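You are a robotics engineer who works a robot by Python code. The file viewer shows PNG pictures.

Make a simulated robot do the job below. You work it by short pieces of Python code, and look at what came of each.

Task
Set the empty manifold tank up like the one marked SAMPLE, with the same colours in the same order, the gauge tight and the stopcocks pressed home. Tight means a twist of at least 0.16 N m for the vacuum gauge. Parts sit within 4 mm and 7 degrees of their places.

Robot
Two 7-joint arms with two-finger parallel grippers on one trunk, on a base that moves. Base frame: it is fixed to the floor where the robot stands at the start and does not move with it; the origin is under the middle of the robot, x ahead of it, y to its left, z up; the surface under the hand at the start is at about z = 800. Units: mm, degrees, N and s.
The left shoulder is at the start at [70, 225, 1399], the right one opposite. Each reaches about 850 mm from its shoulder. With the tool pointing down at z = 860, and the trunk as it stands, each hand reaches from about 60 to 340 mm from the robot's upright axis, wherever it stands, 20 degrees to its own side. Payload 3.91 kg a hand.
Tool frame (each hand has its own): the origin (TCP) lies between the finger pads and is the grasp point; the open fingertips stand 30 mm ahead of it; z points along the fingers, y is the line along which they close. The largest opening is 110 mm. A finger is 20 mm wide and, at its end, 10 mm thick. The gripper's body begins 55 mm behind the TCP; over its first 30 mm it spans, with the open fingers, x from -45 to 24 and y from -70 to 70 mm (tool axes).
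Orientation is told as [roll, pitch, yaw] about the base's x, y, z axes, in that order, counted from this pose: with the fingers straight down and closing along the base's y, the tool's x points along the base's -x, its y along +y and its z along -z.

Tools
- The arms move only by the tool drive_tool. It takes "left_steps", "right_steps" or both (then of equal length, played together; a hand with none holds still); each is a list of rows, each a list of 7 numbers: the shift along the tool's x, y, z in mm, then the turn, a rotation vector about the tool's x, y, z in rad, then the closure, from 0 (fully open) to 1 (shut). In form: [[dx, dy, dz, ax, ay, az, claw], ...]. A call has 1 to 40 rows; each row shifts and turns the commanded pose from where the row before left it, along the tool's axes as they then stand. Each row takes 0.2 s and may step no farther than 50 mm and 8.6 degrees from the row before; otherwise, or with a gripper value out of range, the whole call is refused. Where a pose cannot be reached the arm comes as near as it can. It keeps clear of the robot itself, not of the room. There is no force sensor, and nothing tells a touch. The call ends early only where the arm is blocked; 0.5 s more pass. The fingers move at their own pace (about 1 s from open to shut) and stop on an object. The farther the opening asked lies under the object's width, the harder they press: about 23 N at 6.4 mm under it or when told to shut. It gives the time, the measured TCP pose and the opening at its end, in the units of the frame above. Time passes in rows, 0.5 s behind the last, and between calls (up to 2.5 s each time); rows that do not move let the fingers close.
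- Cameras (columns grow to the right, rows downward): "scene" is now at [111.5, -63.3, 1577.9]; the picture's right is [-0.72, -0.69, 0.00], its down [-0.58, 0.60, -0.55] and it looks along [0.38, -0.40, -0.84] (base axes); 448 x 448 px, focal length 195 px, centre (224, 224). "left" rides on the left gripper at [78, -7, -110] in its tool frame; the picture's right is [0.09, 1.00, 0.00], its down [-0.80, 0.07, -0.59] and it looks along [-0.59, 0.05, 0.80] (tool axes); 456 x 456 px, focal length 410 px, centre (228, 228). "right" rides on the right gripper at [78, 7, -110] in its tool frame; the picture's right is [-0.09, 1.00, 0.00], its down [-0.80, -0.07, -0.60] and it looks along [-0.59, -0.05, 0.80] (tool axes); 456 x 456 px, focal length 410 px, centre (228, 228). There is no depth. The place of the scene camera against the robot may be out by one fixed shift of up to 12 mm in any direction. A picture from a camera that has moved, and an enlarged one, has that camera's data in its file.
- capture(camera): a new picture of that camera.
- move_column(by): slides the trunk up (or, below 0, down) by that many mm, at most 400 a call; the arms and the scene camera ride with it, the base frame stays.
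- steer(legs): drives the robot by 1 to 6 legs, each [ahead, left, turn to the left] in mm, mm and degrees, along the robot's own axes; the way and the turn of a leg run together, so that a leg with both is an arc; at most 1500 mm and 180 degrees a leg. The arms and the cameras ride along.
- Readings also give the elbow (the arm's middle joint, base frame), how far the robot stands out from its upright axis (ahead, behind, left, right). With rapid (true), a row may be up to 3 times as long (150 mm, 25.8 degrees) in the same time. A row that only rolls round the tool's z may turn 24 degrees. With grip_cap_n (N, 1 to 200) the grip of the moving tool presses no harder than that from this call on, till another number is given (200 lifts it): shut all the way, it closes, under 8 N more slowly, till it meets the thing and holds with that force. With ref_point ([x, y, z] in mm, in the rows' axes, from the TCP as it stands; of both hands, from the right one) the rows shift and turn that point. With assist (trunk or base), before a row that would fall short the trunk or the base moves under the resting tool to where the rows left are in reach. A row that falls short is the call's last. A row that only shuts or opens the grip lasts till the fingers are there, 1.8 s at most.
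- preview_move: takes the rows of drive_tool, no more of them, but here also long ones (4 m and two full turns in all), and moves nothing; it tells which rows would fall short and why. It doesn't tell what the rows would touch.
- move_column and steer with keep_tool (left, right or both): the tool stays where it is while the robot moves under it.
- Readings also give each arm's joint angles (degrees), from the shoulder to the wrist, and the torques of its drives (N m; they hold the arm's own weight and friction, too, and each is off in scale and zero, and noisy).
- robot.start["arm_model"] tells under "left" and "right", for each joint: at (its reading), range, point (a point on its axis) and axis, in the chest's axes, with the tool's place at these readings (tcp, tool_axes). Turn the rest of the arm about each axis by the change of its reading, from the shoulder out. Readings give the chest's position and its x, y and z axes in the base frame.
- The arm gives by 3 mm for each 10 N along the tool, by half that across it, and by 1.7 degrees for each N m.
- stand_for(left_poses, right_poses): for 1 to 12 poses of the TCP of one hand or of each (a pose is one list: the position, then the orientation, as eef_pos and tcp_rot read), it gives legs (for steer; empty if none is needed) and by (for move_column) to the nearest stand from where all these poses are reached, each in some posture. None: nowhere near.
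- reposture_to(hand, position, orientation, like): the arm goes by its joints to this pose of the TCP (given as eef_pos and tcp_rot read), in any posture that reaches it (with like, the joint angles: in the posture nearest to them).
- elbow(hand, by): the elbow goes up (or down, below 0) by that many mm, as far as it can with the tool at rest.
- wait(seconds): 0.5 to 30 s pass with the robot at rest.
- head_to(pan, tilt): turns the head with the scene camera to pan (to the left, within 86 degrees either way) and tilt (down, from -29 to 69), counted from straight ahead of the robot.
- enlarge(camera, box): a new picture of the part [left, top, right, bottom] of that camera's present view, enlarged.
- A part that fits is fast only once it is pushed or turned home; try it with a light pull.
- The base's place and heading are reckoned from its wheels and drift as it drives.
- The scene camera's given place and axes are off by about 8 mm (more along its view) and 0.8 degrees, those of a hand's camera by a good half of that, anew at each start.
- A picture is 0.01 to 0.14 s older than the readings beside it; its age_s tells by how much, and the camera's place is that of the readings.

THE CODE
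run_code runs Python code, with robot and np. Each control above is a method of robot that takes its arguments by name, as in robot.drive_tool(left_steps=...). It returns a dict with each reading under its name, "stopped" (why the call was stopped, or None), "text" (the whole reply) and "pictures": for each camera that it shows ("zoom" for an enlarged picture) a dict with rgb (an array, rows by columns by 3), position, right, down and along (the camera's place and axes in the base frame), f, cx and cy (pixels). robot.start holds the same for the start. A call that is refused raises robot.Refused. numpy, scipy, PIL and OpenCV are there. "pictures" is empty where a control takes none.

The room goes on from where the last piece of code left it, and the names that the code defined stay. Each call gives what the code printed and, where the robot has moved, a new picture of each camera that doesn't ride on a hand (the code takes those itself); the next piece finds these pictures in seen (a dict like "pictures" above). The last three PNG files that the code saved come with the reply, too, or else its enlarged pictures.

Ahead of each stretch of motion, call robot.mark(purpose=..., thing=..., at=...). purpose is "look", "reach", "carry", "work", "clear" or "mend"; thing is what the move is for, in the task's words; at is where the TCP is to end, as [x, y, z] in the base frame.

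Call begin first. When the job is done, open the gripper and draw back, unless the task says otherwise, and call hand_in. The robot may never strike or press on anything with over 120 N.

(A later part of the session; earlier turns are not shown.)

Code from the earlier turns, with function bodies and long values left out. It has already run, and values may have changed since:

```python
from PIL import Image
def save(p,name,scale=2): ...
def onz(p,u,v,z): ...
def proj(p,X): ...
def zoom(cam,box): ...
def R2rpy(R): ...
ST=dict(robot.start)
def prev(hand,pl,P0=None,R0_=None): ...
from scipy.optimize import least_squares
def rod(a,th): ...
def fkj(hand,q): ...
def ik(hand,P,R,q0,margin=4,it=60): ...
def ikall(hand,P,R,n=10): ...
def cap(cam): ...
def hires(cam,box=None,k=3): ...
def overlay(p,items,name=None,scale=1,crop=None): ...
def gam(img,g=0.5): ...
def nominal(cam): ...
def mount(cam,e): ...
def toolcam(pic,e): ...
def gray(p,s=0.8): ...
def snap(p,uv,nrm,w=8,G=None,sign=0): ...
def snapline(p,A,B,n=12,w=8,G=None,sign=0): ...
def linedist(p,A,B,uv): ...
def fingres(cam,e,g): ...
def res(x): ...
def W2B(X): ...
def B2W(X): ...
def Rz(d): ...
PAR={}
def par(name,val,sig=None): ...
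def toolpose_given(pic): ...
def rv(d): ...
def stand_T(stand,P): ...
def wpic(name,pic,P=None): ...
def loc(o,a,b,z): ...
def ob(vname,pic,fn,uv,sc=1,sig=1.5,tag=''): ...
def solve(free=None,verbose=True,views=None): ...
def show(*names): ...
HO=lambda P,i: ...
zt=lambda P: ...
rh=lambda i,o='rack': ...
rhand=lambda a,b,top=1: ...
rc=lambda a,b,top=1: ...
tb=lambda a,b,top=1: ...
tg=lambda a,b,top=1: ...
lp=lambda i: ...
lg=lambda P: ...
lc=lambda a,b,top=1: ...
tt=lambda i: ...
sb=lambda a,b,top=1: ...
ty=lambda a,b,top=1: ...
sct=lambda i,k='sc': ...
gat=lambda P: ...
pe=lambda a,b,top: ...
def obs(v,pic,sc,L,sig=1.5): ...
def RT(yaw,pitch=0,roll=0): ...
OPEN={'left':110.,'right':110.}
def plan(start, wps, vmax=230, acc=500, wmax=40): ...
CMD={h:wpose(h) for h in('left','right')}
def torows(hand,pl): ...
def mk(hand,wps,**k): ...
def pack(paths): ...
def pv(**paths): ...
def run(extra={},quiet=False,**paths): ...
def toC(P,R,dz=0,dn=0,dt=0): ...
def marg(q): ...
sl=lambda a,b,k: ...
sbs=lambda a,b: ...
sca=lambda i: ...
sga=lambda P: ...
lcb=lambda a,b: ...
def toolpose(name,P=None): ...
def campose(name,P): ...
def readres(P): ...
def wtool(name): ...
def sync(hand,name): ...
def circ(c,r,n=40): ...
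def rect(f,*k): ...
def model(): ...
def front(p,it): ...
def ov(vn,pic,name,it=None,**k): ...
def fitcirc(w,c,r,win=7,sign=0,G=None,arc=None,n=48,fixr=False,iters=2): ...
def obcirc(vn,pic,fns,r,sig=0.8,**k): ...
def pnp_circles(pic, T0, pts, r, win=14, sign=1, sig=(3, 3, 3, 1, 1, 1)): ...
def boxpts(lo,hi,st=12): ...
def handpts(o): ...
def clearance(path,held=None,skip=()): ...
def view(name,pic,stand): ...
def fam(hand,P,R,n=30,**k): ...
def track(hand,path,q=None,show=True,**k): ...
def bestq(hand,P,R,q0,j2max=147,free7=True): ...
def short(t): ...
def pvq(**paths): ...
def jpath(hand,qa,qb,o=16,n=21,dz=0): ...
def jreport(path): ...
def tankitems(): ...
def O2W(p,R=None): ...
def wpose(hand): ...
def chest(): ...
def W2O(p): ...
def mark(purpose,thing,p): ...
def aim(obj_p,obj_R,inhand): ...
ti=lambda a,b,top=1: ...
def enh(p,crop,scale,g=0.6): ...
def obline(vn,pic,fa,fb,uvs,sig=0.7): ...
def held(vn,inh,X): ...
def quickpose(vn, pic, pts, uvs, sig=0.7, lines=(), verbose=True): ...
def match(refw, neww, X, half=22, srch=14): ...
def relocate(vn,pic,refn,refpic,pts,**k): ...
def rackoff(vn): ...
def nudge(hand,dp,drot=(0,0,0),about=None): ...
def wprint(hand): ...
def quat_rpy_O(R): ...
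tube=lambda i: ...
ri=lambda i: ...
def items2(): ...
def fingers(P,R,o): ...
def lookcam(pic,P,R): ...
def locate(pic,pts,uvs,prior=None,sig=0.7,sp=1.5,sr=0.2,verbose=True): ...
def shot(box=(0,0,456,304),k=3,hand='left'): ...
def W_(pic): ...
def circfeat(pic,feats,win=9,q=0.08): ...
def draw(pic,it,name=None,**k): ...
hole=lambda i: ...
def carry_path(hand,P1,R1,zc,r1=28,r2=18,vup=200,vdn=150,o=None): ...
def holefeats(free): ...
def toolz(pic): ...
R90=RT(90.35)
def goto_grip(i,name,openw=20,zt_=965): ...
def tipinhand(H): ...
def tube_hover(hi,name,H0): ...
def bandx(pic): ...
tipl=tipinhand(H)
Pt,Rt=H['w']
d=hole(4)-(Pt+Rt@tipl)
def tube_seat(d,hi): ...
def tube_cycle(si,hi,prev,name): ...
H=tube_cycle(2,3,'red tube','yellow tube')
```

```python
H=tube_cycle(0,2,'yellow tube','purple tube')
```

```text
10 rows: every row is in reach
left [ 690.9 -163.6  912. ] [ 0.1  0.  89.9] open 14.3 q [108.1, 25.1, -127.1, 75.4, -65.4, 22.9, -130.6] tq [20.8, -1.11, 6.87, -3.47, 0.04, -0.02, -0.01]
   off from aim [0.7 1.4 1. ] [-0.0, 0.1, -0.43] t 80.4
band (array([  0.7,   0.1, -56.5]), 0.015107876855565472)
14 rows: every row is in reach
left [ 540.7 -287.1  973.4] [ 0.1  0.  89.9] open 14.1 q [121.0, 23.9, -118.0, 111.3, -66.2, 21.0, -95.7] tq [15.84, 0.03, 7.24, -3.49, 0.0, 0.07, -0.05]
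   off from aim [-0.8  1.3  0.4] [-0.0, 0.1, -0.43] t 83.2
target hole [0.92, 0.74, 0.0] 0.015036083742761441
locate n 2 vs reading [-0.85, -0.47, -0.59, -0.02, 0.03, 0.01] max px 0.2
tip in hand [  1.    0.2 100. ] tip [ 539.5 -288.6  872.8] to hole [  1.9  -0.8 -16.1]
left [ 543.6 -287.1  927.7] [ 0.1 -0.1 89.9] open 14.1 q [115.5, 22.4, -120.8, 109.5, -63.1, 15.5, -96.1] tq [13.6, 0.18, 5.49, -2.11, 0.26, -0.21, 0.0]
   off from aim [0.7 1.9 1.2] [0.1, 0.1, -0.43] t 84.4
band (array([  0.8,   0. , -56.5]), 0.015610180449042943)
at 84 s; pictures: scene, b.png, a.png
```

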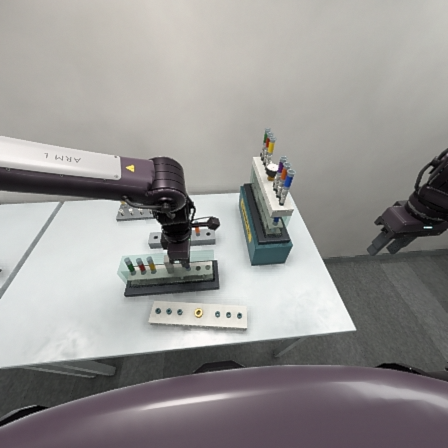

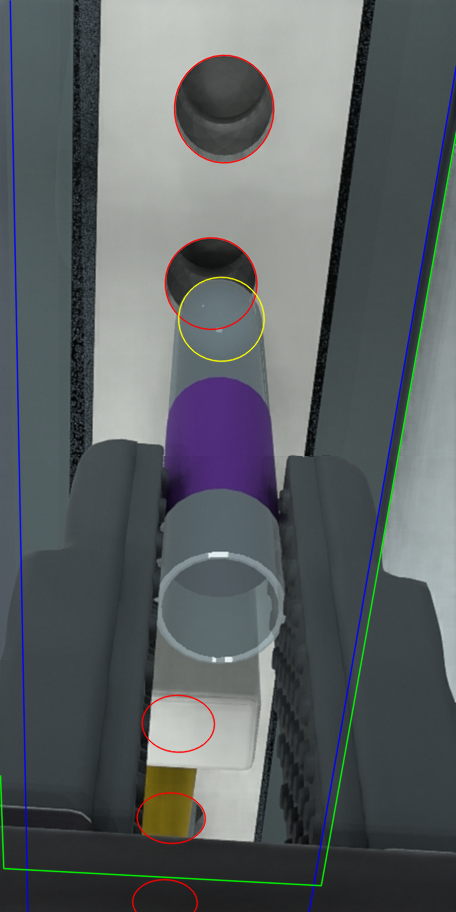

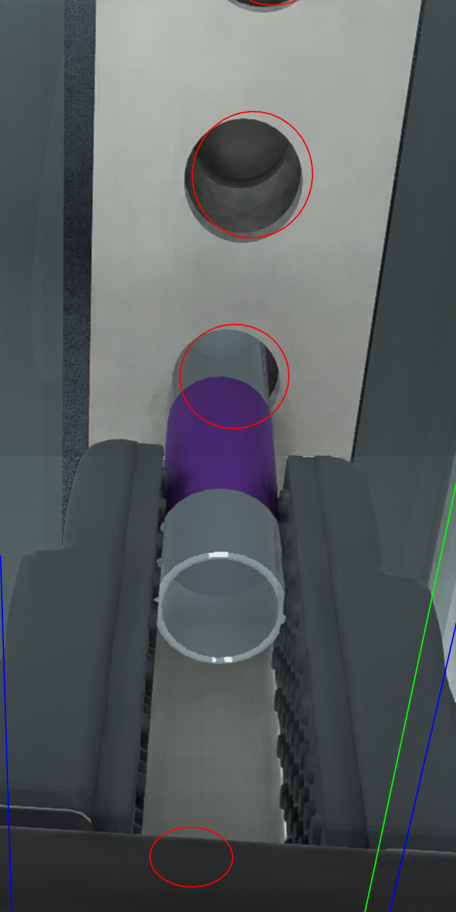

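```python
H=tube_cycle(4,1,'purple tube','orange tube')
```

```text
10 rows: every row is in reach
left [ 691.9 -317.   911.9] [-0.1 -0.2 90.4] open 14.1 q [107.6, 2.9, -128.4, 66.8, -61.3, 30.2, -114.3] tq [20.99, 1.5, 5.71, -4.03, 0.02, -0.04, 0.02]
   off from aim [ 0.4 -0.7  0.9] [0.2, -0.1, 0.07] t 87.7
band (array([  0.6,   0. , -56.5]), 0.017442454185451872)
14 rows: every row is in reach
left [ 542.1 -318.5  972.6] [-0.1 -0.2 90.4] open 14.1 q [119.3, 18.8, -115.7, 108.1, -66.7, 21.4, -92.7] tq [15.85, 1.62, 7.03, -3.3, 0.1, -0.03, -0.05]
   off from aim [ 0.2 -0.1 -0.4] [0.2, -0.1, 0.07] t 90.3
target hole [1.6, 0.2, 0.0] 0.016623995572765615
locate n 2 vs reading [-1.51, 0.07, -0.65, -0.01, 0.05, -0.01] max px 0.2
tip in hand [  1.    0.3 100. ] tip [ 540.3 -319.1  871.9] to hole [  1.2  -0.3 -15.2]
left [ 544.4 -318.   930.4] [-0.2 -0.2 90.4] open 14.1 q [114.2, 17.4, -118.6, 106.6, -63.7, 16.1, -93.0] tq [14.34, 0.14, 6.15, -2.48, 0.28, -0.07, -0.05]
   off from aim [1.7 0.7 3.9] [0.2, -0.2, 0.07] t 91.7
band (array([  0.9,  -0. , -56.5]), 0.02292538905621999)
at 92 s; pictures: scene, b.png, a.png
```

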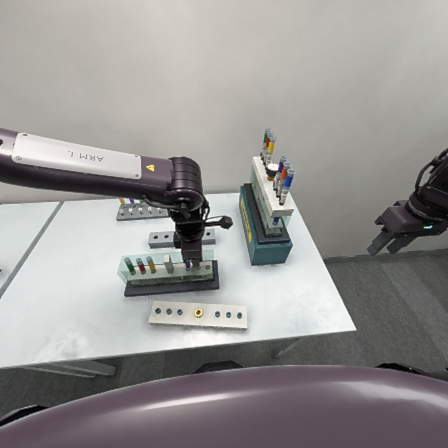

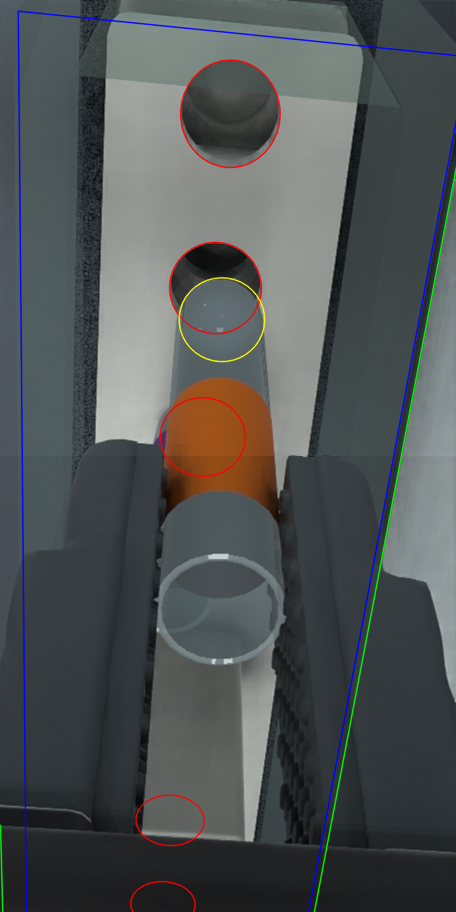

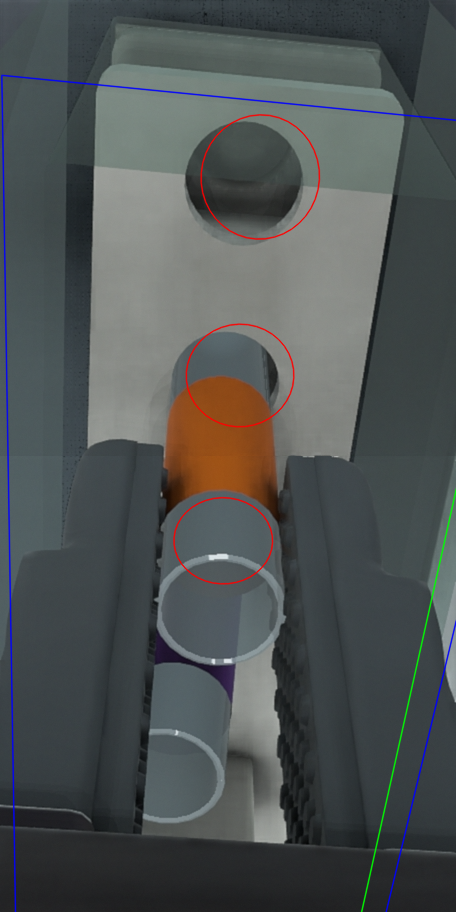

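```python
P1,R1_=nudge('left',[-1.4,0,0])
r=run(left=[(P1,R1_,0)])
H=shot([152,0,304,304]);P,U=circfeat(H,holefeats([0]),win=14);locate(H,P,U);print(H['w'][0],bandx(H));draw(H,items2(),'a.png')
```

```text
left [ 544.4 -318.1  930.4] [-0.2 -0.2 90.4] open 14.1 q [114.2, 17.4, -118.5, 106.6, -63.8, 16.1, -92.9] tq [13.94, 0.86, 5.96, -1.42, 0.27, 0.05, 0.04]
   off from aim [3.1 0.6 3.9] [0.2, -0.2, 0.07] t 92.1
locate n 0 vs reading [0.0, 0.0, 0.0, 0.0, 0.0, 0.0] max px None
[ 544.4 -318.1  930.4] (array([  0.9,  -0. , -56.5]), 0.02692408734715057)
at 92 s; pictures: scene, a.png
```

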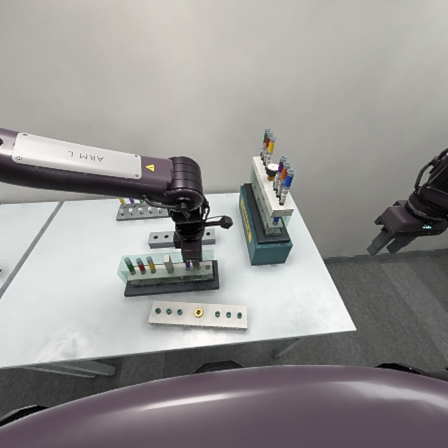

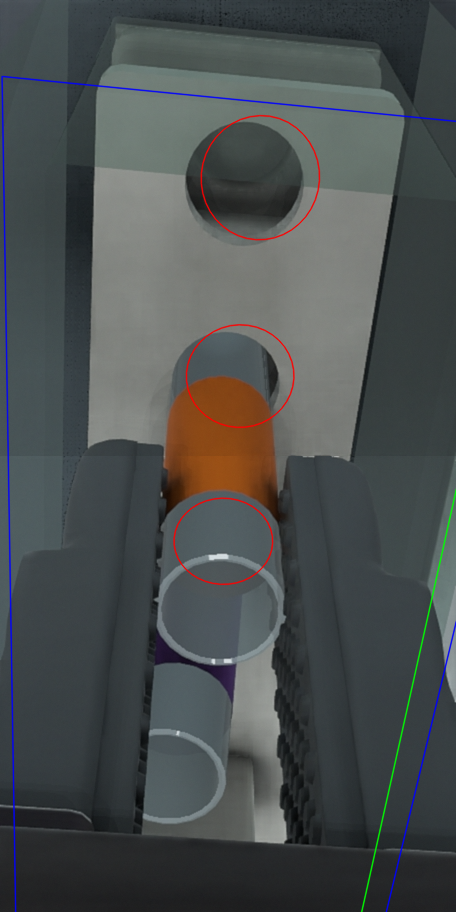

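```python
w=W_(H);cc,rr,qq=fitcirc(w,hole(0)+[2.3,1,0],8.45,8,1,iters=3);print(cc-hole(0),rr,qq)
P,R=CMD['left'];mark('clear','orange tube',P+[0,0,38])
r=run(left=[(P+[0,0,1],R,20)])
H=shot([152,0,304,304]);w=W_(H);cc,rr,qq=fitcirc(w,hole(0)+[1.5,1,0],8.45,12,1,iters=3);print(cc-hole(0),rr,qq)
locate(H,[hole(0)],[proj(w,cc)[0]]);print(H['w'][0],bandx(H));draw(H,items2(),'a.png')
z=zoom('scene',[115,235,225,345])
```

```text
[2.2 1.1 0. ] 8.528220130203348 0.016117882183177556
left [ 542.6 -318.7  927. ] [-0.2 -0.3 90.4] open 20.1 q [114.1, 17.3, -118.6, 106.8, -63.7, 15.8, -92.7] tq [16.05, 1.5, 7.43, -2.22, 0.08, -0.03, -0.01]
   off from aim [ 1.3  0.  -0.5] [0.3, -0.2, 0.07] t 92.8
[ 1.6 -0.6  0. ] 7.878502536538778 0.12661772219900458
locate n 1 vs reading [-1.59, 0.59, 0.19, 0.01, 0.03, -0.01] max px 0.0
[ 541.  -318.1  927.2] (array([  0.3,   0.8, -56.5]), 0.02425728890823553)
at 93 s; pictures: scene, a.png
```

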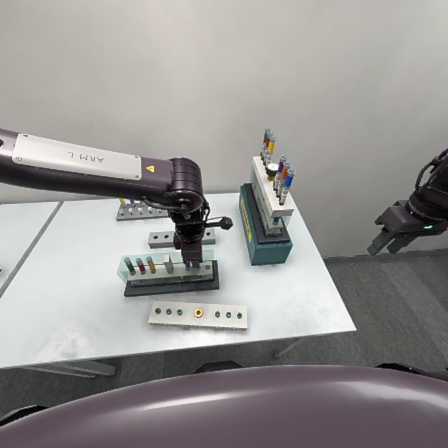

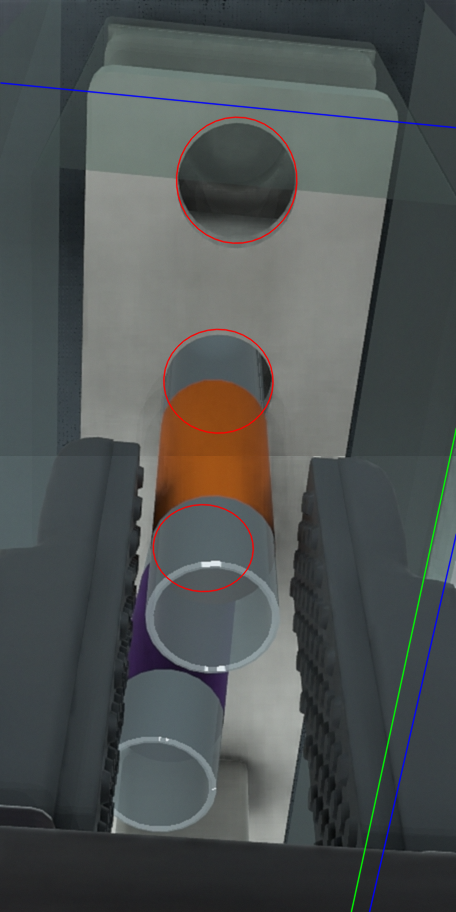

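```python
def goto_grip(i,name,openw=20,zt_=965):
    P,R=CMD['left'];g=np.r_[tube(i)[:2]+[-0.2,0],911]
    p=([(P,R,openw)] if OPEN['left']<10 else [])+plan((P,R,openw),[dict(p=[P[0],P[1],zt_],r=22,v=150),dict(p=[g[0],g[1],zt_],R=R90,o=27,r=22),dict(p=g,v=120)]);p+=[(g,R90,0)]
    t=pv(left=p);assert 'every row' in t
    mark('reach',name[1],g)
    r=run(left=p);assert not r['stopped']
    H=shot([152,0,304,304]);print('band',bandx(H));return H
H0=goto_grip(3,('orange tube','blue tube'));assert 12.5<ST['left_opening']<16
c,q=bandx(H0);assert q<0.1 and abs(c[0])<5
H,d=tube_hover(0,'blue tube',H0);assert np.abs(d[:2]).max()<3
Image.open('a.png').save('b.png')
H=tube_seat(d*[0.3,1,1],0)
```

```text
9 rows: every row is in reach
left [ 690.5 -279.3  912. ] [ 0.2 -0.1 90.2] open 14.3 q [108.7, 8.5, -129.1, 70.6, -61.0, 29.0, -116.9] tq [20.85, 1.22, 5.86, -4.01, 0.04, -0.03, -0.01]
   off from aim [-0.7 -0.9  1. ] [0.1, 0.2, -0.13] t 95.8
band (array([  0.9,   0.1, -56.5]), 0.022849812075081744)
14 rows: every row is in reach
left [ 542.  -348.9  972.6] [ 0.2 -0.1 90.2] open 14.3 q [118.9, 13.4, -115.0, 104.6, -65.8, 22.8, -90.3] tq [16.63, 2.2, 7.4, -3.31, -0.04, 0.07, -0.05]
   off from aim [ 0.1 -0.8 -0.4] [0.1, 0.2, -0.13] t 98.6
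target hole [1.18, 0.05, 0.0] 0.016017926871996657
locate n 1 vs reading [-1.1, -0.05, 0.01, -0.0, 0.04, -0.0] max px 0.0
tip in hand [  1.2   0.2 100. ] tip [ 540.3 -350.   872.6] to hole [  1.5   0.7 -15.9]
left [ 543.2 -348.2  928.3] [ 0.1  0.  90.4] open 14.3 q [114.5, 11.7, -118.8, 103.4, -61.8, 18.1, -90.0] tq [14.96, 1.52, 6.26, -2.4, 0.23, -0.18, 0.02]
   off from aim [ 1.  -0.5  1.8] [-0.0, 0.1, 0.07] t 99.9
band (array([  0.9,   0. , -56.5]), 0.0200928756068266)
at 100 s; pictures: scene, b.png, a.png
```

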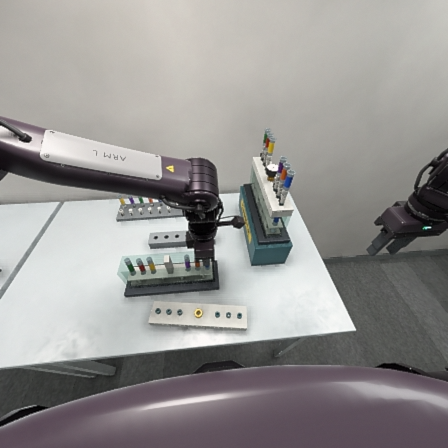

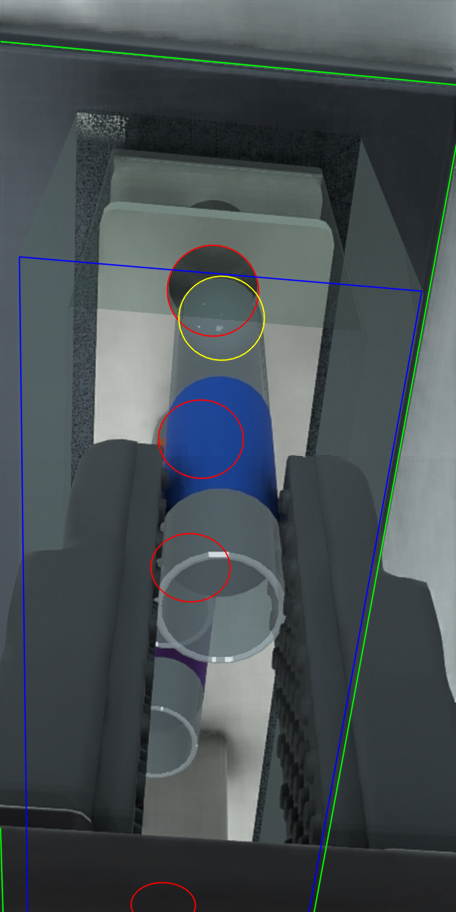

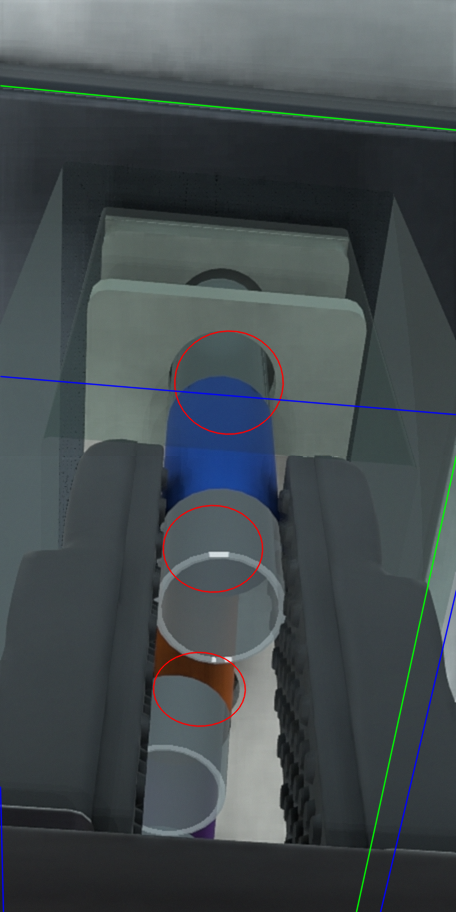

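```python
P,R=CMD['left'];Ld=PAR['lid'];RL=RT(90+Ld[2])
hovl=np.array([Ld[0],Ld[1],915.])
p=[(P+[0,0,1],R,20)]+plan((P+[0,0,1],R,20),[dict(p=[P[0],P[1],968],r=20,v=150),dict(p=[450,-327,968],R=RL,o=60,r=35),dict(p=hovl,o=78,v=150)])
clearance(p[4:])
g=np.r_[Ld[:2],836.5];T=PAR['tank']
rest=plan((hovl,RL,78),[dict(p=g)])+plan((g,RL,0),[dict(p=g+[0,0,140],r=40),dict(p=[T[0],T[1],976],R=RT(90.3),r=15),dict(p=[T[0],T[1],941])])
t=pv(left=p+rest);assert 'every row' in t
mark('reach','lid',g)
r=run(left=p)
H=shot();draw(H,tankitems(),'a.png');HS9=hires('scene',[112,215,261,364],6);save(HS9,'b.png',1)
```

```text
{'ped': 171, 'samp': 175, 'samp2': 140, 'samp3': 157, 'tank': 17, 'lid': 43, 'tubes': 187, 'tray': 312}
21 rows: every row is in reach
left [ 415.9 -320.4  915.7] [-0.2 -0.1 81.9] open 78.0 q [115.4, 17.2, -116.0, 130.2, -61.3, 7.2, -79.3] tq [13.84, 1.54, 6.58, -1.0, -0.08, 0.07, -0.02]
   off from aim [ 0.8 -1.2  0.7] [0.07, -0.21, -0.36] t 102.7
at 103 s; pictures: scene, a.png, b.png
```

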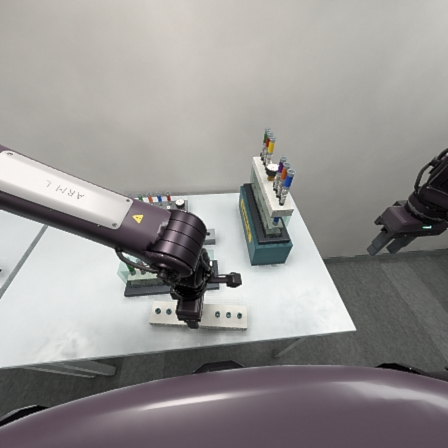

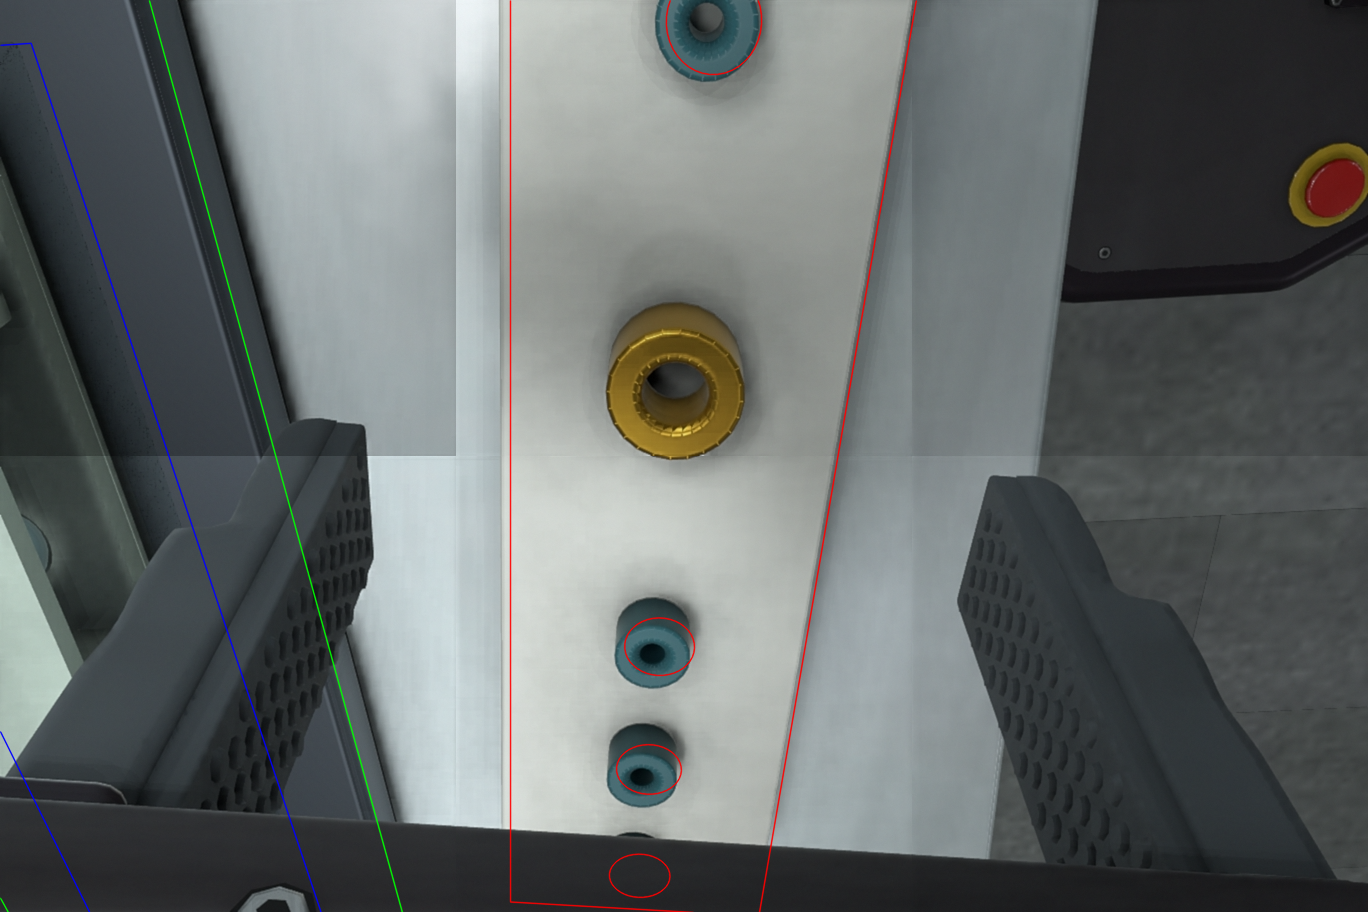

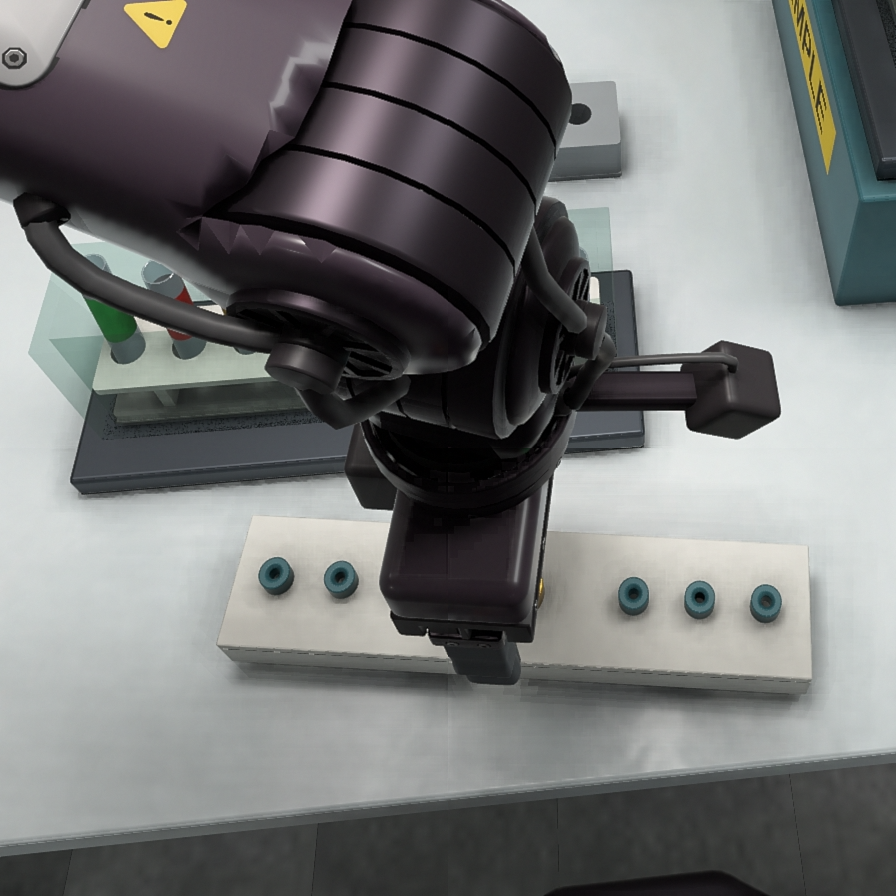

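```python
w=W_(H);G=gray(H)
print('boss',lg(PAR),fitcirc(w,lg(PAR),11.5,12,1,G,arc=(10,170),iters=3))
for i in(2,3,4): print(i,lp(i)(PAR),fitcirc(w,lp(i)(PAR),7,12,1,G,arc=(-10,175),iters=3))
za=zoom('left',[198,0,274,76]);zb=zoom('left',[188,90,264,166]);zc=zoom('left',[180,195,256,271])
Image.fromarray(np.hstack([z['rgb'] for z in(za,zb,zc)])).save('a.png')
H_lid0=H
```

```text
boss [ 415.1 -319.2  841.5] (array([ 416.3, -318.2,  841.5]), np.float64(11.112063653642986), 0.028198457382034192)
2 [ 408.2 -370.7  838.7] (array([ 409.1, -370.4,  838.7]), np.float64(7.101834570267497), 0.015932722931599752)
3 [ 422.1 -267.8  838.7] (array([ 423.6, -265.4,  838.7]), np.float64(7.056418725359237), 0.017540484270194945)
4 [ 426.1 -238.1  838.7] (array([ 427.8, -235.1,  838.7]), np.float64(7.047026171068899), 0.016123482233020958)
at 103 s; pictures: a.png
```

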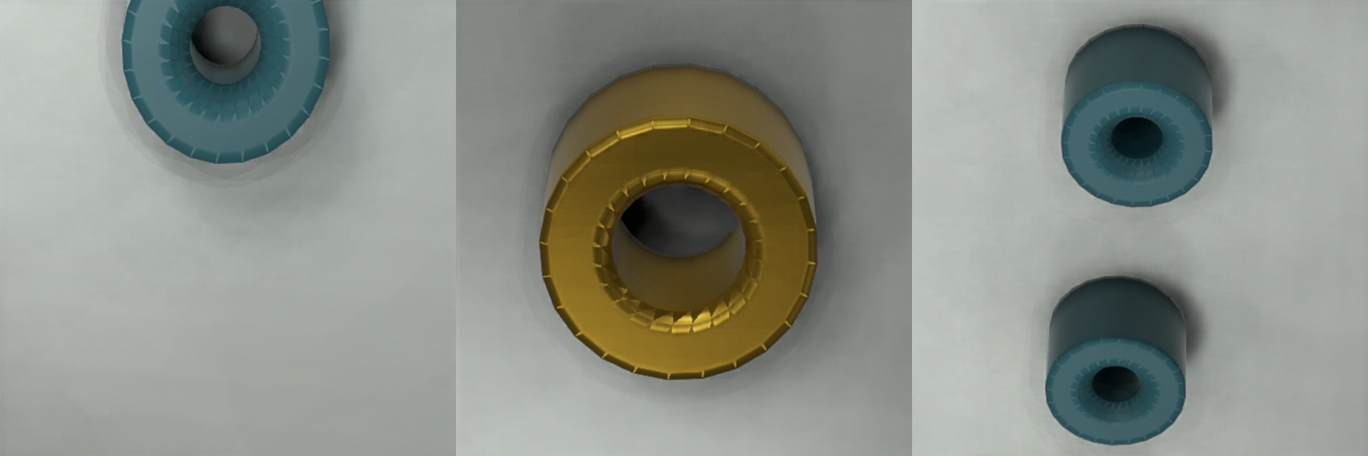

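```python
def portfeat(pic,pts,win=12,r=7.0):
    # far-side silhouette of round bosses
    w=W_(pic);G=gray(pic);P=[];U=[];Hh,Wd=pic['rgb'].shape[:2]
    for X in pts:
        X,rr_=(X[0],X[1]) if isinstance(X,tuple) else (X,r)
        u=proj(w,X)[0]
        if not(20<u[0]<Wd-20 and 0<u[1]<Hh-30): continue
        dv=X-w['position'];a=np.degrees(np.arctan2(dv[1],dv[0]))
        try: c,rr,q=fitcirc(w,X,rr_,win,1,G,arc=(a-85,a+85),iters=3)
        except Exception: continue
        if q<0.07 and abs(rr-rr_)<0.25: P.append(X);U.append(proj(w,c-0*dv)[0])
        else: print('skip',X,round(rr,2),round(q,3))
    return P,U
P,U=portfeat(H,[lp(2)(PAR),(lg(PAR),11),lp(3)(PAR),lp(4)(PAR)]);locate(H,P,U);Pt,Rt=H['w'];print(Pt,R2rpy(Rt))
CMD['left']=(0.5*(CMD['left'][0]+Pt),CMD['left'][1])
p=mk('left',[dict(p=g+[0,0,35],R=RL,o=72,r=10),dict(p=g,o=70,v=110)]);p+=[(g,RL,0)]
r=run(left=p)
H=shot();draw(H,tankitems(),'a.png')
```

```text
locate n 4 vs reading [-1.05, 0.5, -3.45, -0.21, 0.05, 0.13] max px 1.0
[ 414.9 -319.9  912.2] [-0.2  0.1 82.1]
left [ 414.3 -317.1  864.2] [-0.3  0.1 81.9] open 79.1 q [108.5, 14.9, -121.8, 126.9, -58.1, -1.3, -81.8] tq [13.17, 0.46, 6.06, -0.4, 0.02, 0.01, -0.04]
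   off from aim [-0.8  2.1 27.7] [-0.14, -0.28, -0.36] t 104.0
STOPPED stopped in row 5 (left hand): the arm was blocked; the commanded pose is now the measured one time: 104.0
left_eef_pos: [317.1, -414.0, 864.2]
left_tcp_rot: [-0.3, 0.1, 67.2]
left_opening: 79.1
left_joint angles: [108.5, 14.9, -121.8, 126.9, -58.1, -1.3, -81.8]
left_joint torques: [13.17, 0.46, 6.06, -0.4, 0.02, 0.01, -0.04]
left_elbow: [424.7, -197.4, 1280.0]
right_eef_pos: [254.3, -861.4, 1043.5]
right_tcp_rot: [-0.1, 0.1, -14.2]
right_opening: 39.6
right_joint angles: [6.7, 126.7, -6.0, 123.9, -69.4, 30.5, 125.4]
right_joint torques: [4.01, 14.54, 5.09, -2.94, -0.01, -0.02, 0.0]
right_elbow: [-36.3, -857.6, 1374.6]
left joints allow a turn about the tool's z of: [100.0, -260.0]
trunk travel left (down, up): [-692.0, 248.0]
robot x, y, heading: [13.3, -384.8, -14.3]
stands out: [421.0, 265.0, 359.0, 548.0]
chest position: [13.3, -387.6, 1197.8]
chest axes: [[0.9693, -0.2459, -0.0031], [0.2459, 0.9693, 0.0015], [0.0026, -0.0022, 1.0]]
head pan, tilt: [-4.9, 48.0]
stopped in row 5 (left hand): the arm was blocked; the commanded pose is now the measured one
at 104 s; pictures: scene, a.png
```

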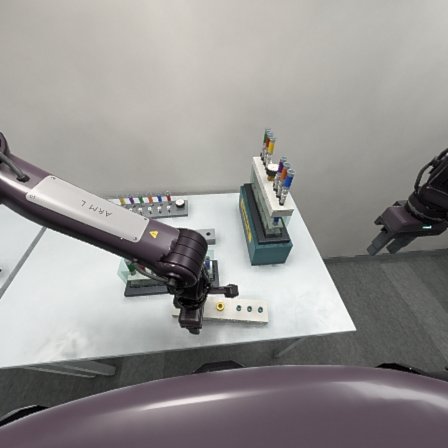

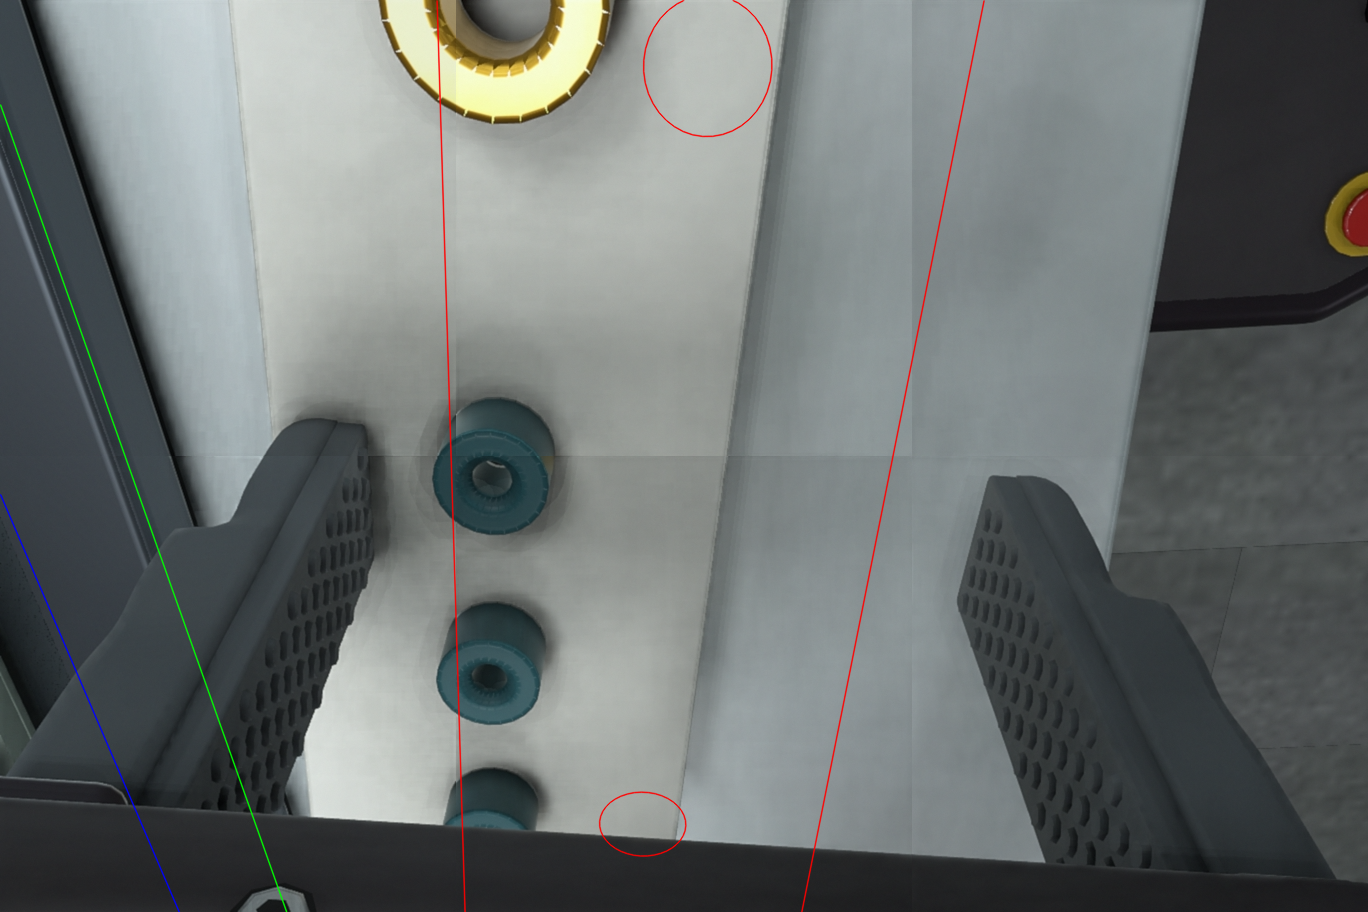

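```python
OPEN['left']=ST['left_opening'];CMD['left']=wpose('left')
HS10=hires('scene',[112,170,336,338],4);view('S10',HS10,'3');ov('S10',HS10,'a.png',tankitems()+[(rect(sb),(0,255,0))]+[(circ(sct(i,'ca')(PAR),10),(0,255,0)) for i in range(6)]+[(circ(sca(i)(PAR),10),(0,255,0)) for i in range(6)])
w=W_(H);zp=PAR['zt'][0]+PAR['lidd'][3]+1
a=onz(w,491,482,zp);b=onz(w,489,682,zp);print(a,b,np.linalg.norm(a-b))
H_lid1=H
```

```text
[ 436.5 -326.2  839.7] [ 441.2 -296.1  839.7] 30.4511408900398
at 104 s; pictures: a.png
```

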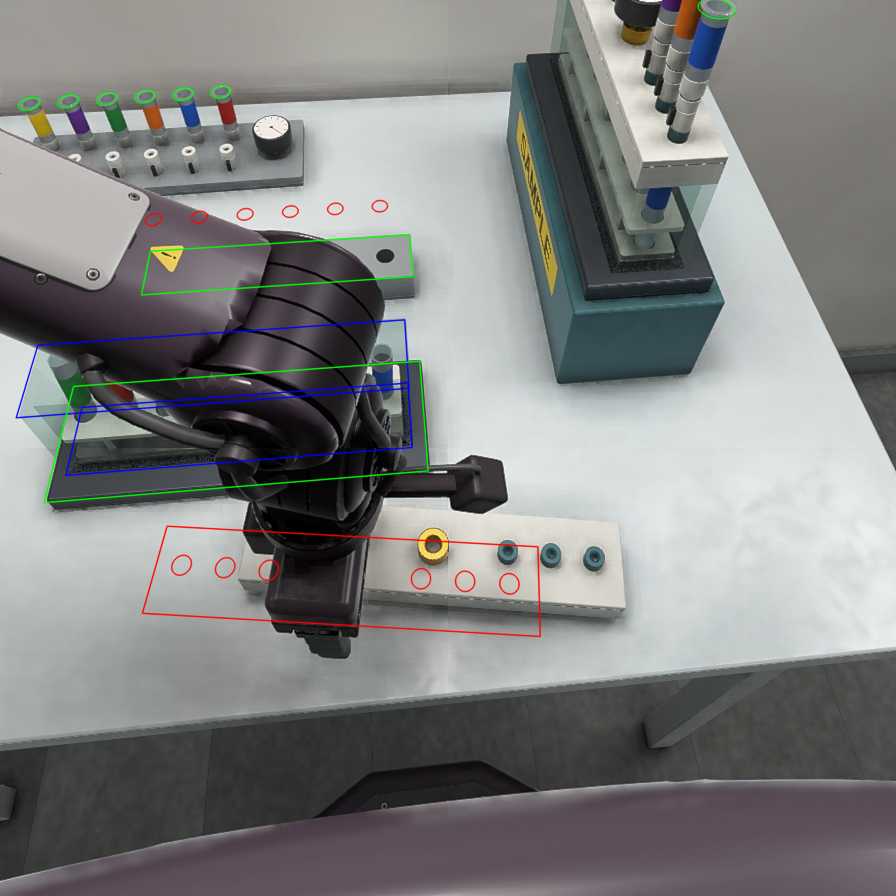

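```python
lid_old=PAR['lid'].copy()
# lid model relative to the hand camera: heights as the last close view gave them
def fitlid(pic,L0,extra=(),win=12):
    PAR['lid']=np.array(L0,float)
    for it in range(2):
        names=[lp(i) for i in range(6)]+[lg];pts=[f(PAR) for f in names]
        P,U=portfeat(pic,pts[:6]+[(pts[6],11)],win=win if it==0 else 6);fs=[names[[np.allclose(p,q) for q in pts].index(True)] for p in P]
        w=W_(pic)
        def res(x):
            Pp=dict(PAR);Pp['lid']=x[:3];dz=np.array([0,0,x[3]])
            r=[(proj(w,[f(Pp)+dz for f in fs])-np.array(U)).ravel()/0.7,[x[3]/2]]
            for ww,L in extra: r.append((proj(ww,[f(Pp) for f,uv in L])-np.array([uv for f,uv in L])).ravel()/3)
            return np.concatenate(r)
        s=least_squares(res,np.r_[PAR['lid'],0]);PAR['lid']=s.x[:3]
    print('lid',np.round(s.x,2).tolist(),len(P),np.round(s.fun,1));return s.x
ex=[(wpic('S10',HS10),[(lp(0),(594,557)),(lp(1),(551,554)),(lp(2),(508,550)),(lg,(433,543)),(lc(1,-1),(619,522)),(lc(-1,-1),(626,609))])]
x=fitlid(H_lid1,[428.5,-377.5,-8.8],ex)
Ld=PAR['lid'];RL=RT(90+Ld[2]);g=np.r_[Ld[:2],837.5];P,R=CMD['left']
p=mk('left',[dict(p=P+[0,0,24],r=10,v=100),dict(p=[g[0],g[1],P[2]+24],R=RL,o=76)])
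t=pv(left=p+plan((p[-1][0],RL,76),[dict(p=g),dict(p=g+[0,0,140])]));assert 'every row' in t
mark('mend','lid',g)
r=run(left=p)
H=shot();x=fitlid(H,PAR['lid']);draw(H,tankitems(),'a.png')
```

```text
skip [ 445.6 -267.   838.7] 9.94 0.347
skip [ 436.1 -327.3  838.7] 8.03 0.113
skip [ 440.7 -297.7  838.7] 7.09 0.177
skip [ 445.3 -268.1  838.7] 6.86 0.239
Traceback (most recent call last):
  File "code77", line 17, in <module>
    x=fitlid(H_lid1,[428.5,-377.5,-8.8],ex)
  File "code77", line 14, in fitlid
    s=least_squares(res,np.r_[PAR['lid'],0]);PAR['lid']=s.x[:3]
  File "code77", line 11, in res
    r=[(proj(w,[f(Pp)+dz for f in fs])-np.array(U)).ravel()/0.7,[x[3]/2]]
        ~~~~^^^^^^^^^^^^^^^^^^^^^^^^^^
  File "code4", line 10, in proj
    X=np.atleast_2d(np.array(X,float))-np.array(p['position'])
      ~~~~~~~~~~~~~~~~~~~~~~~~~~~~~~~~^~~~~~~~~~~~~~~~~~~~~~~~
ValueError: operands could not be broadcast together with shapes (1,0) (3,)
at 104 s; pictures: none, as the robot has not moved
```

```python
wl=W_(H_lid1)
def res(x):
    Pp=dict(PAR);Pp['lid']=x[:3];dz=np.array([0,0,x[3]])
    r=[(proj(wl,[lp(3)(Pp)+dz,lp(4)(Pp)+dz])-[(491,482),(489,682)]).ravel()/3,[x[3]/2]]
    for ww,L in ex: r.append((proj(ww,[f(Pp) for f,uv in L])-np.array([uv for f,uv in L])).ravel()/1.5)
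    return np.concatenate(r)
s=least_squares(res,[428.5,-377.5,-8.8,0]);print(s.x,s.fun);PAR['lid']=s.x[:3].copy()
Ld=PAR['lid'];RL=RT(90+Ld[2]);g=np.r_[Ld[:2],837.5];P,R=CMD['left']
p=mk('left',[dict(p=P+[0,0,24],r=10,v=100),dict(p=[g[0],g[1],P[2]+24],R=RL,o=76)])
t=pv(left=p+plan((p[-1][0],RL,76),[dict(p=g),dict(p=g+[0,0,140])]));assert 'every row' in t
mark('mend','lid',g)
r=run(left=p)
H=shot();draw(H,tankitems(),'a.png')
```

```text
[ 428.6 -379.9   -8.1    4.7] [-0.7 -1.   0.2 -0.1  2.4 -0.2 -0.1 -0.5  0.1 -0.7  0.9 -0.4  1.5 -0.7  0.1 -0.4 -0.7]
14 rows: every row is in reach
left [ 430.4 -380.2  887.9] [ 0.1 -0.2 82.1] open 76.1 q [109.1, 5.6, -114.9, 117.8, -61.4, 6.4, -78.9] tq [13.89, 2.21, 6.87, -1.15, 0.05, -0.08, -0.03]
   off from aim [ 1.8 -0.3 -0.3] [0.21, 0.07, 0.27] t 105.6
at 106 s; pictures: scene, a.png
```

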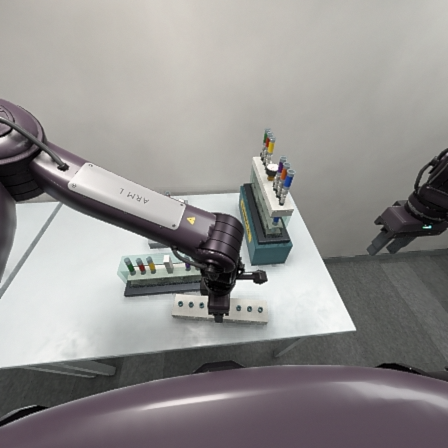

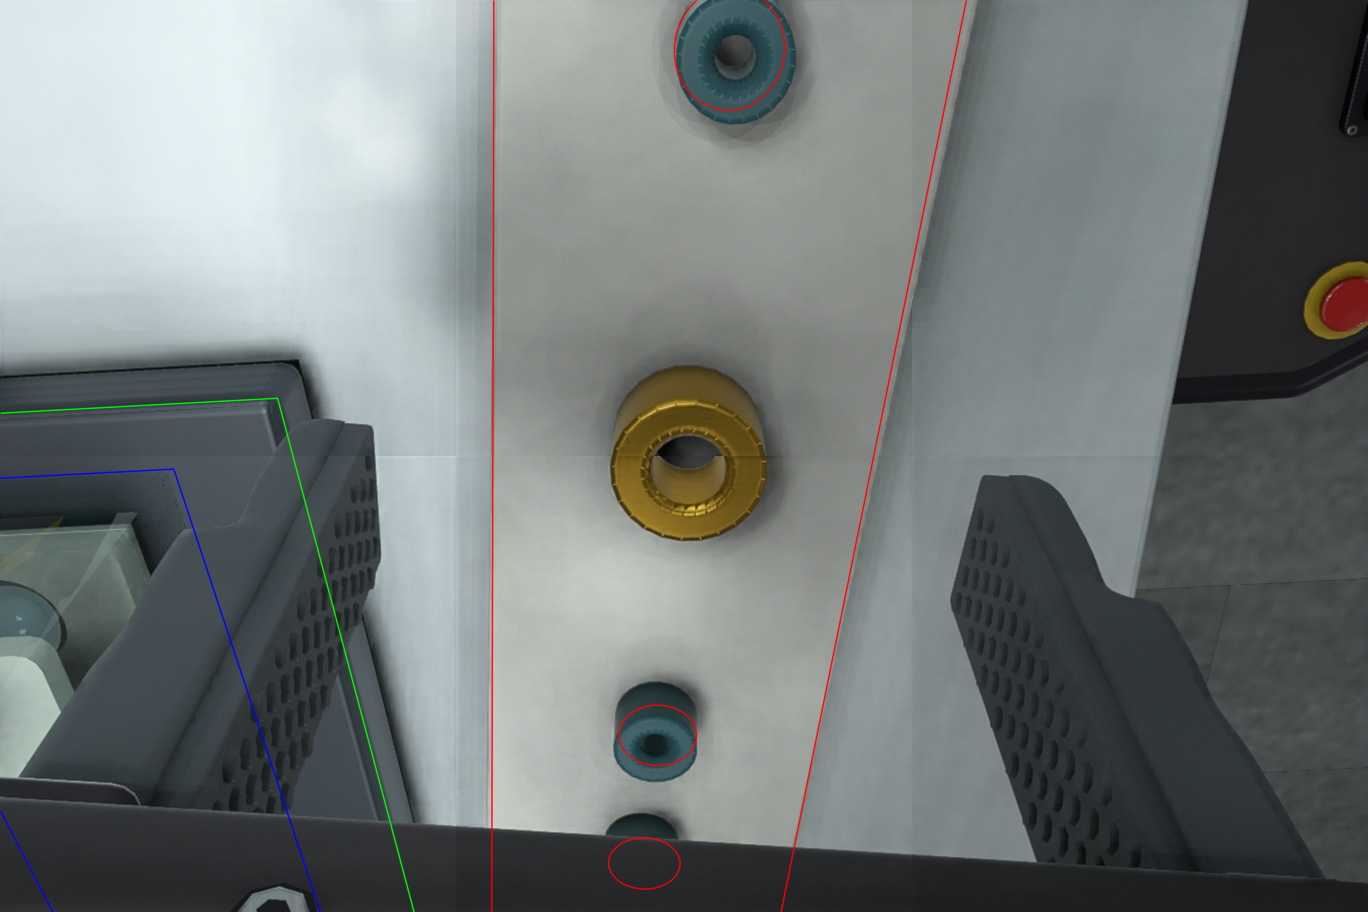

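```python
H_lid2=H
g=np.array([428.0,-379.3,838.5]);RL=RT(81.6);mark('reach','lid',g)
p=mk('left',[dict(p=g,R=RL,o=70,v=100)]);p+=[(g,RL,0)]
r=run(left=p)
H=shot();draw(H,tankitems(),'a.png');H_lid3=H
```

```text
left [ 429.8 -381.6  838.4] [ 0.2  0.1 81.6] open 57.9 q [103.0, 2.9, -120.2, 113.5, -57.8, 0.8, -81.6] tq [14.72, 1.54, 6.98, -0.36, -0.07, 0.08, -0.04]
   off from aim [ 1.8 -2.3 -0.1] [-0.07, 0.21, 0.02] t 107.6
at 108 s; pictures: scene, a.png
```

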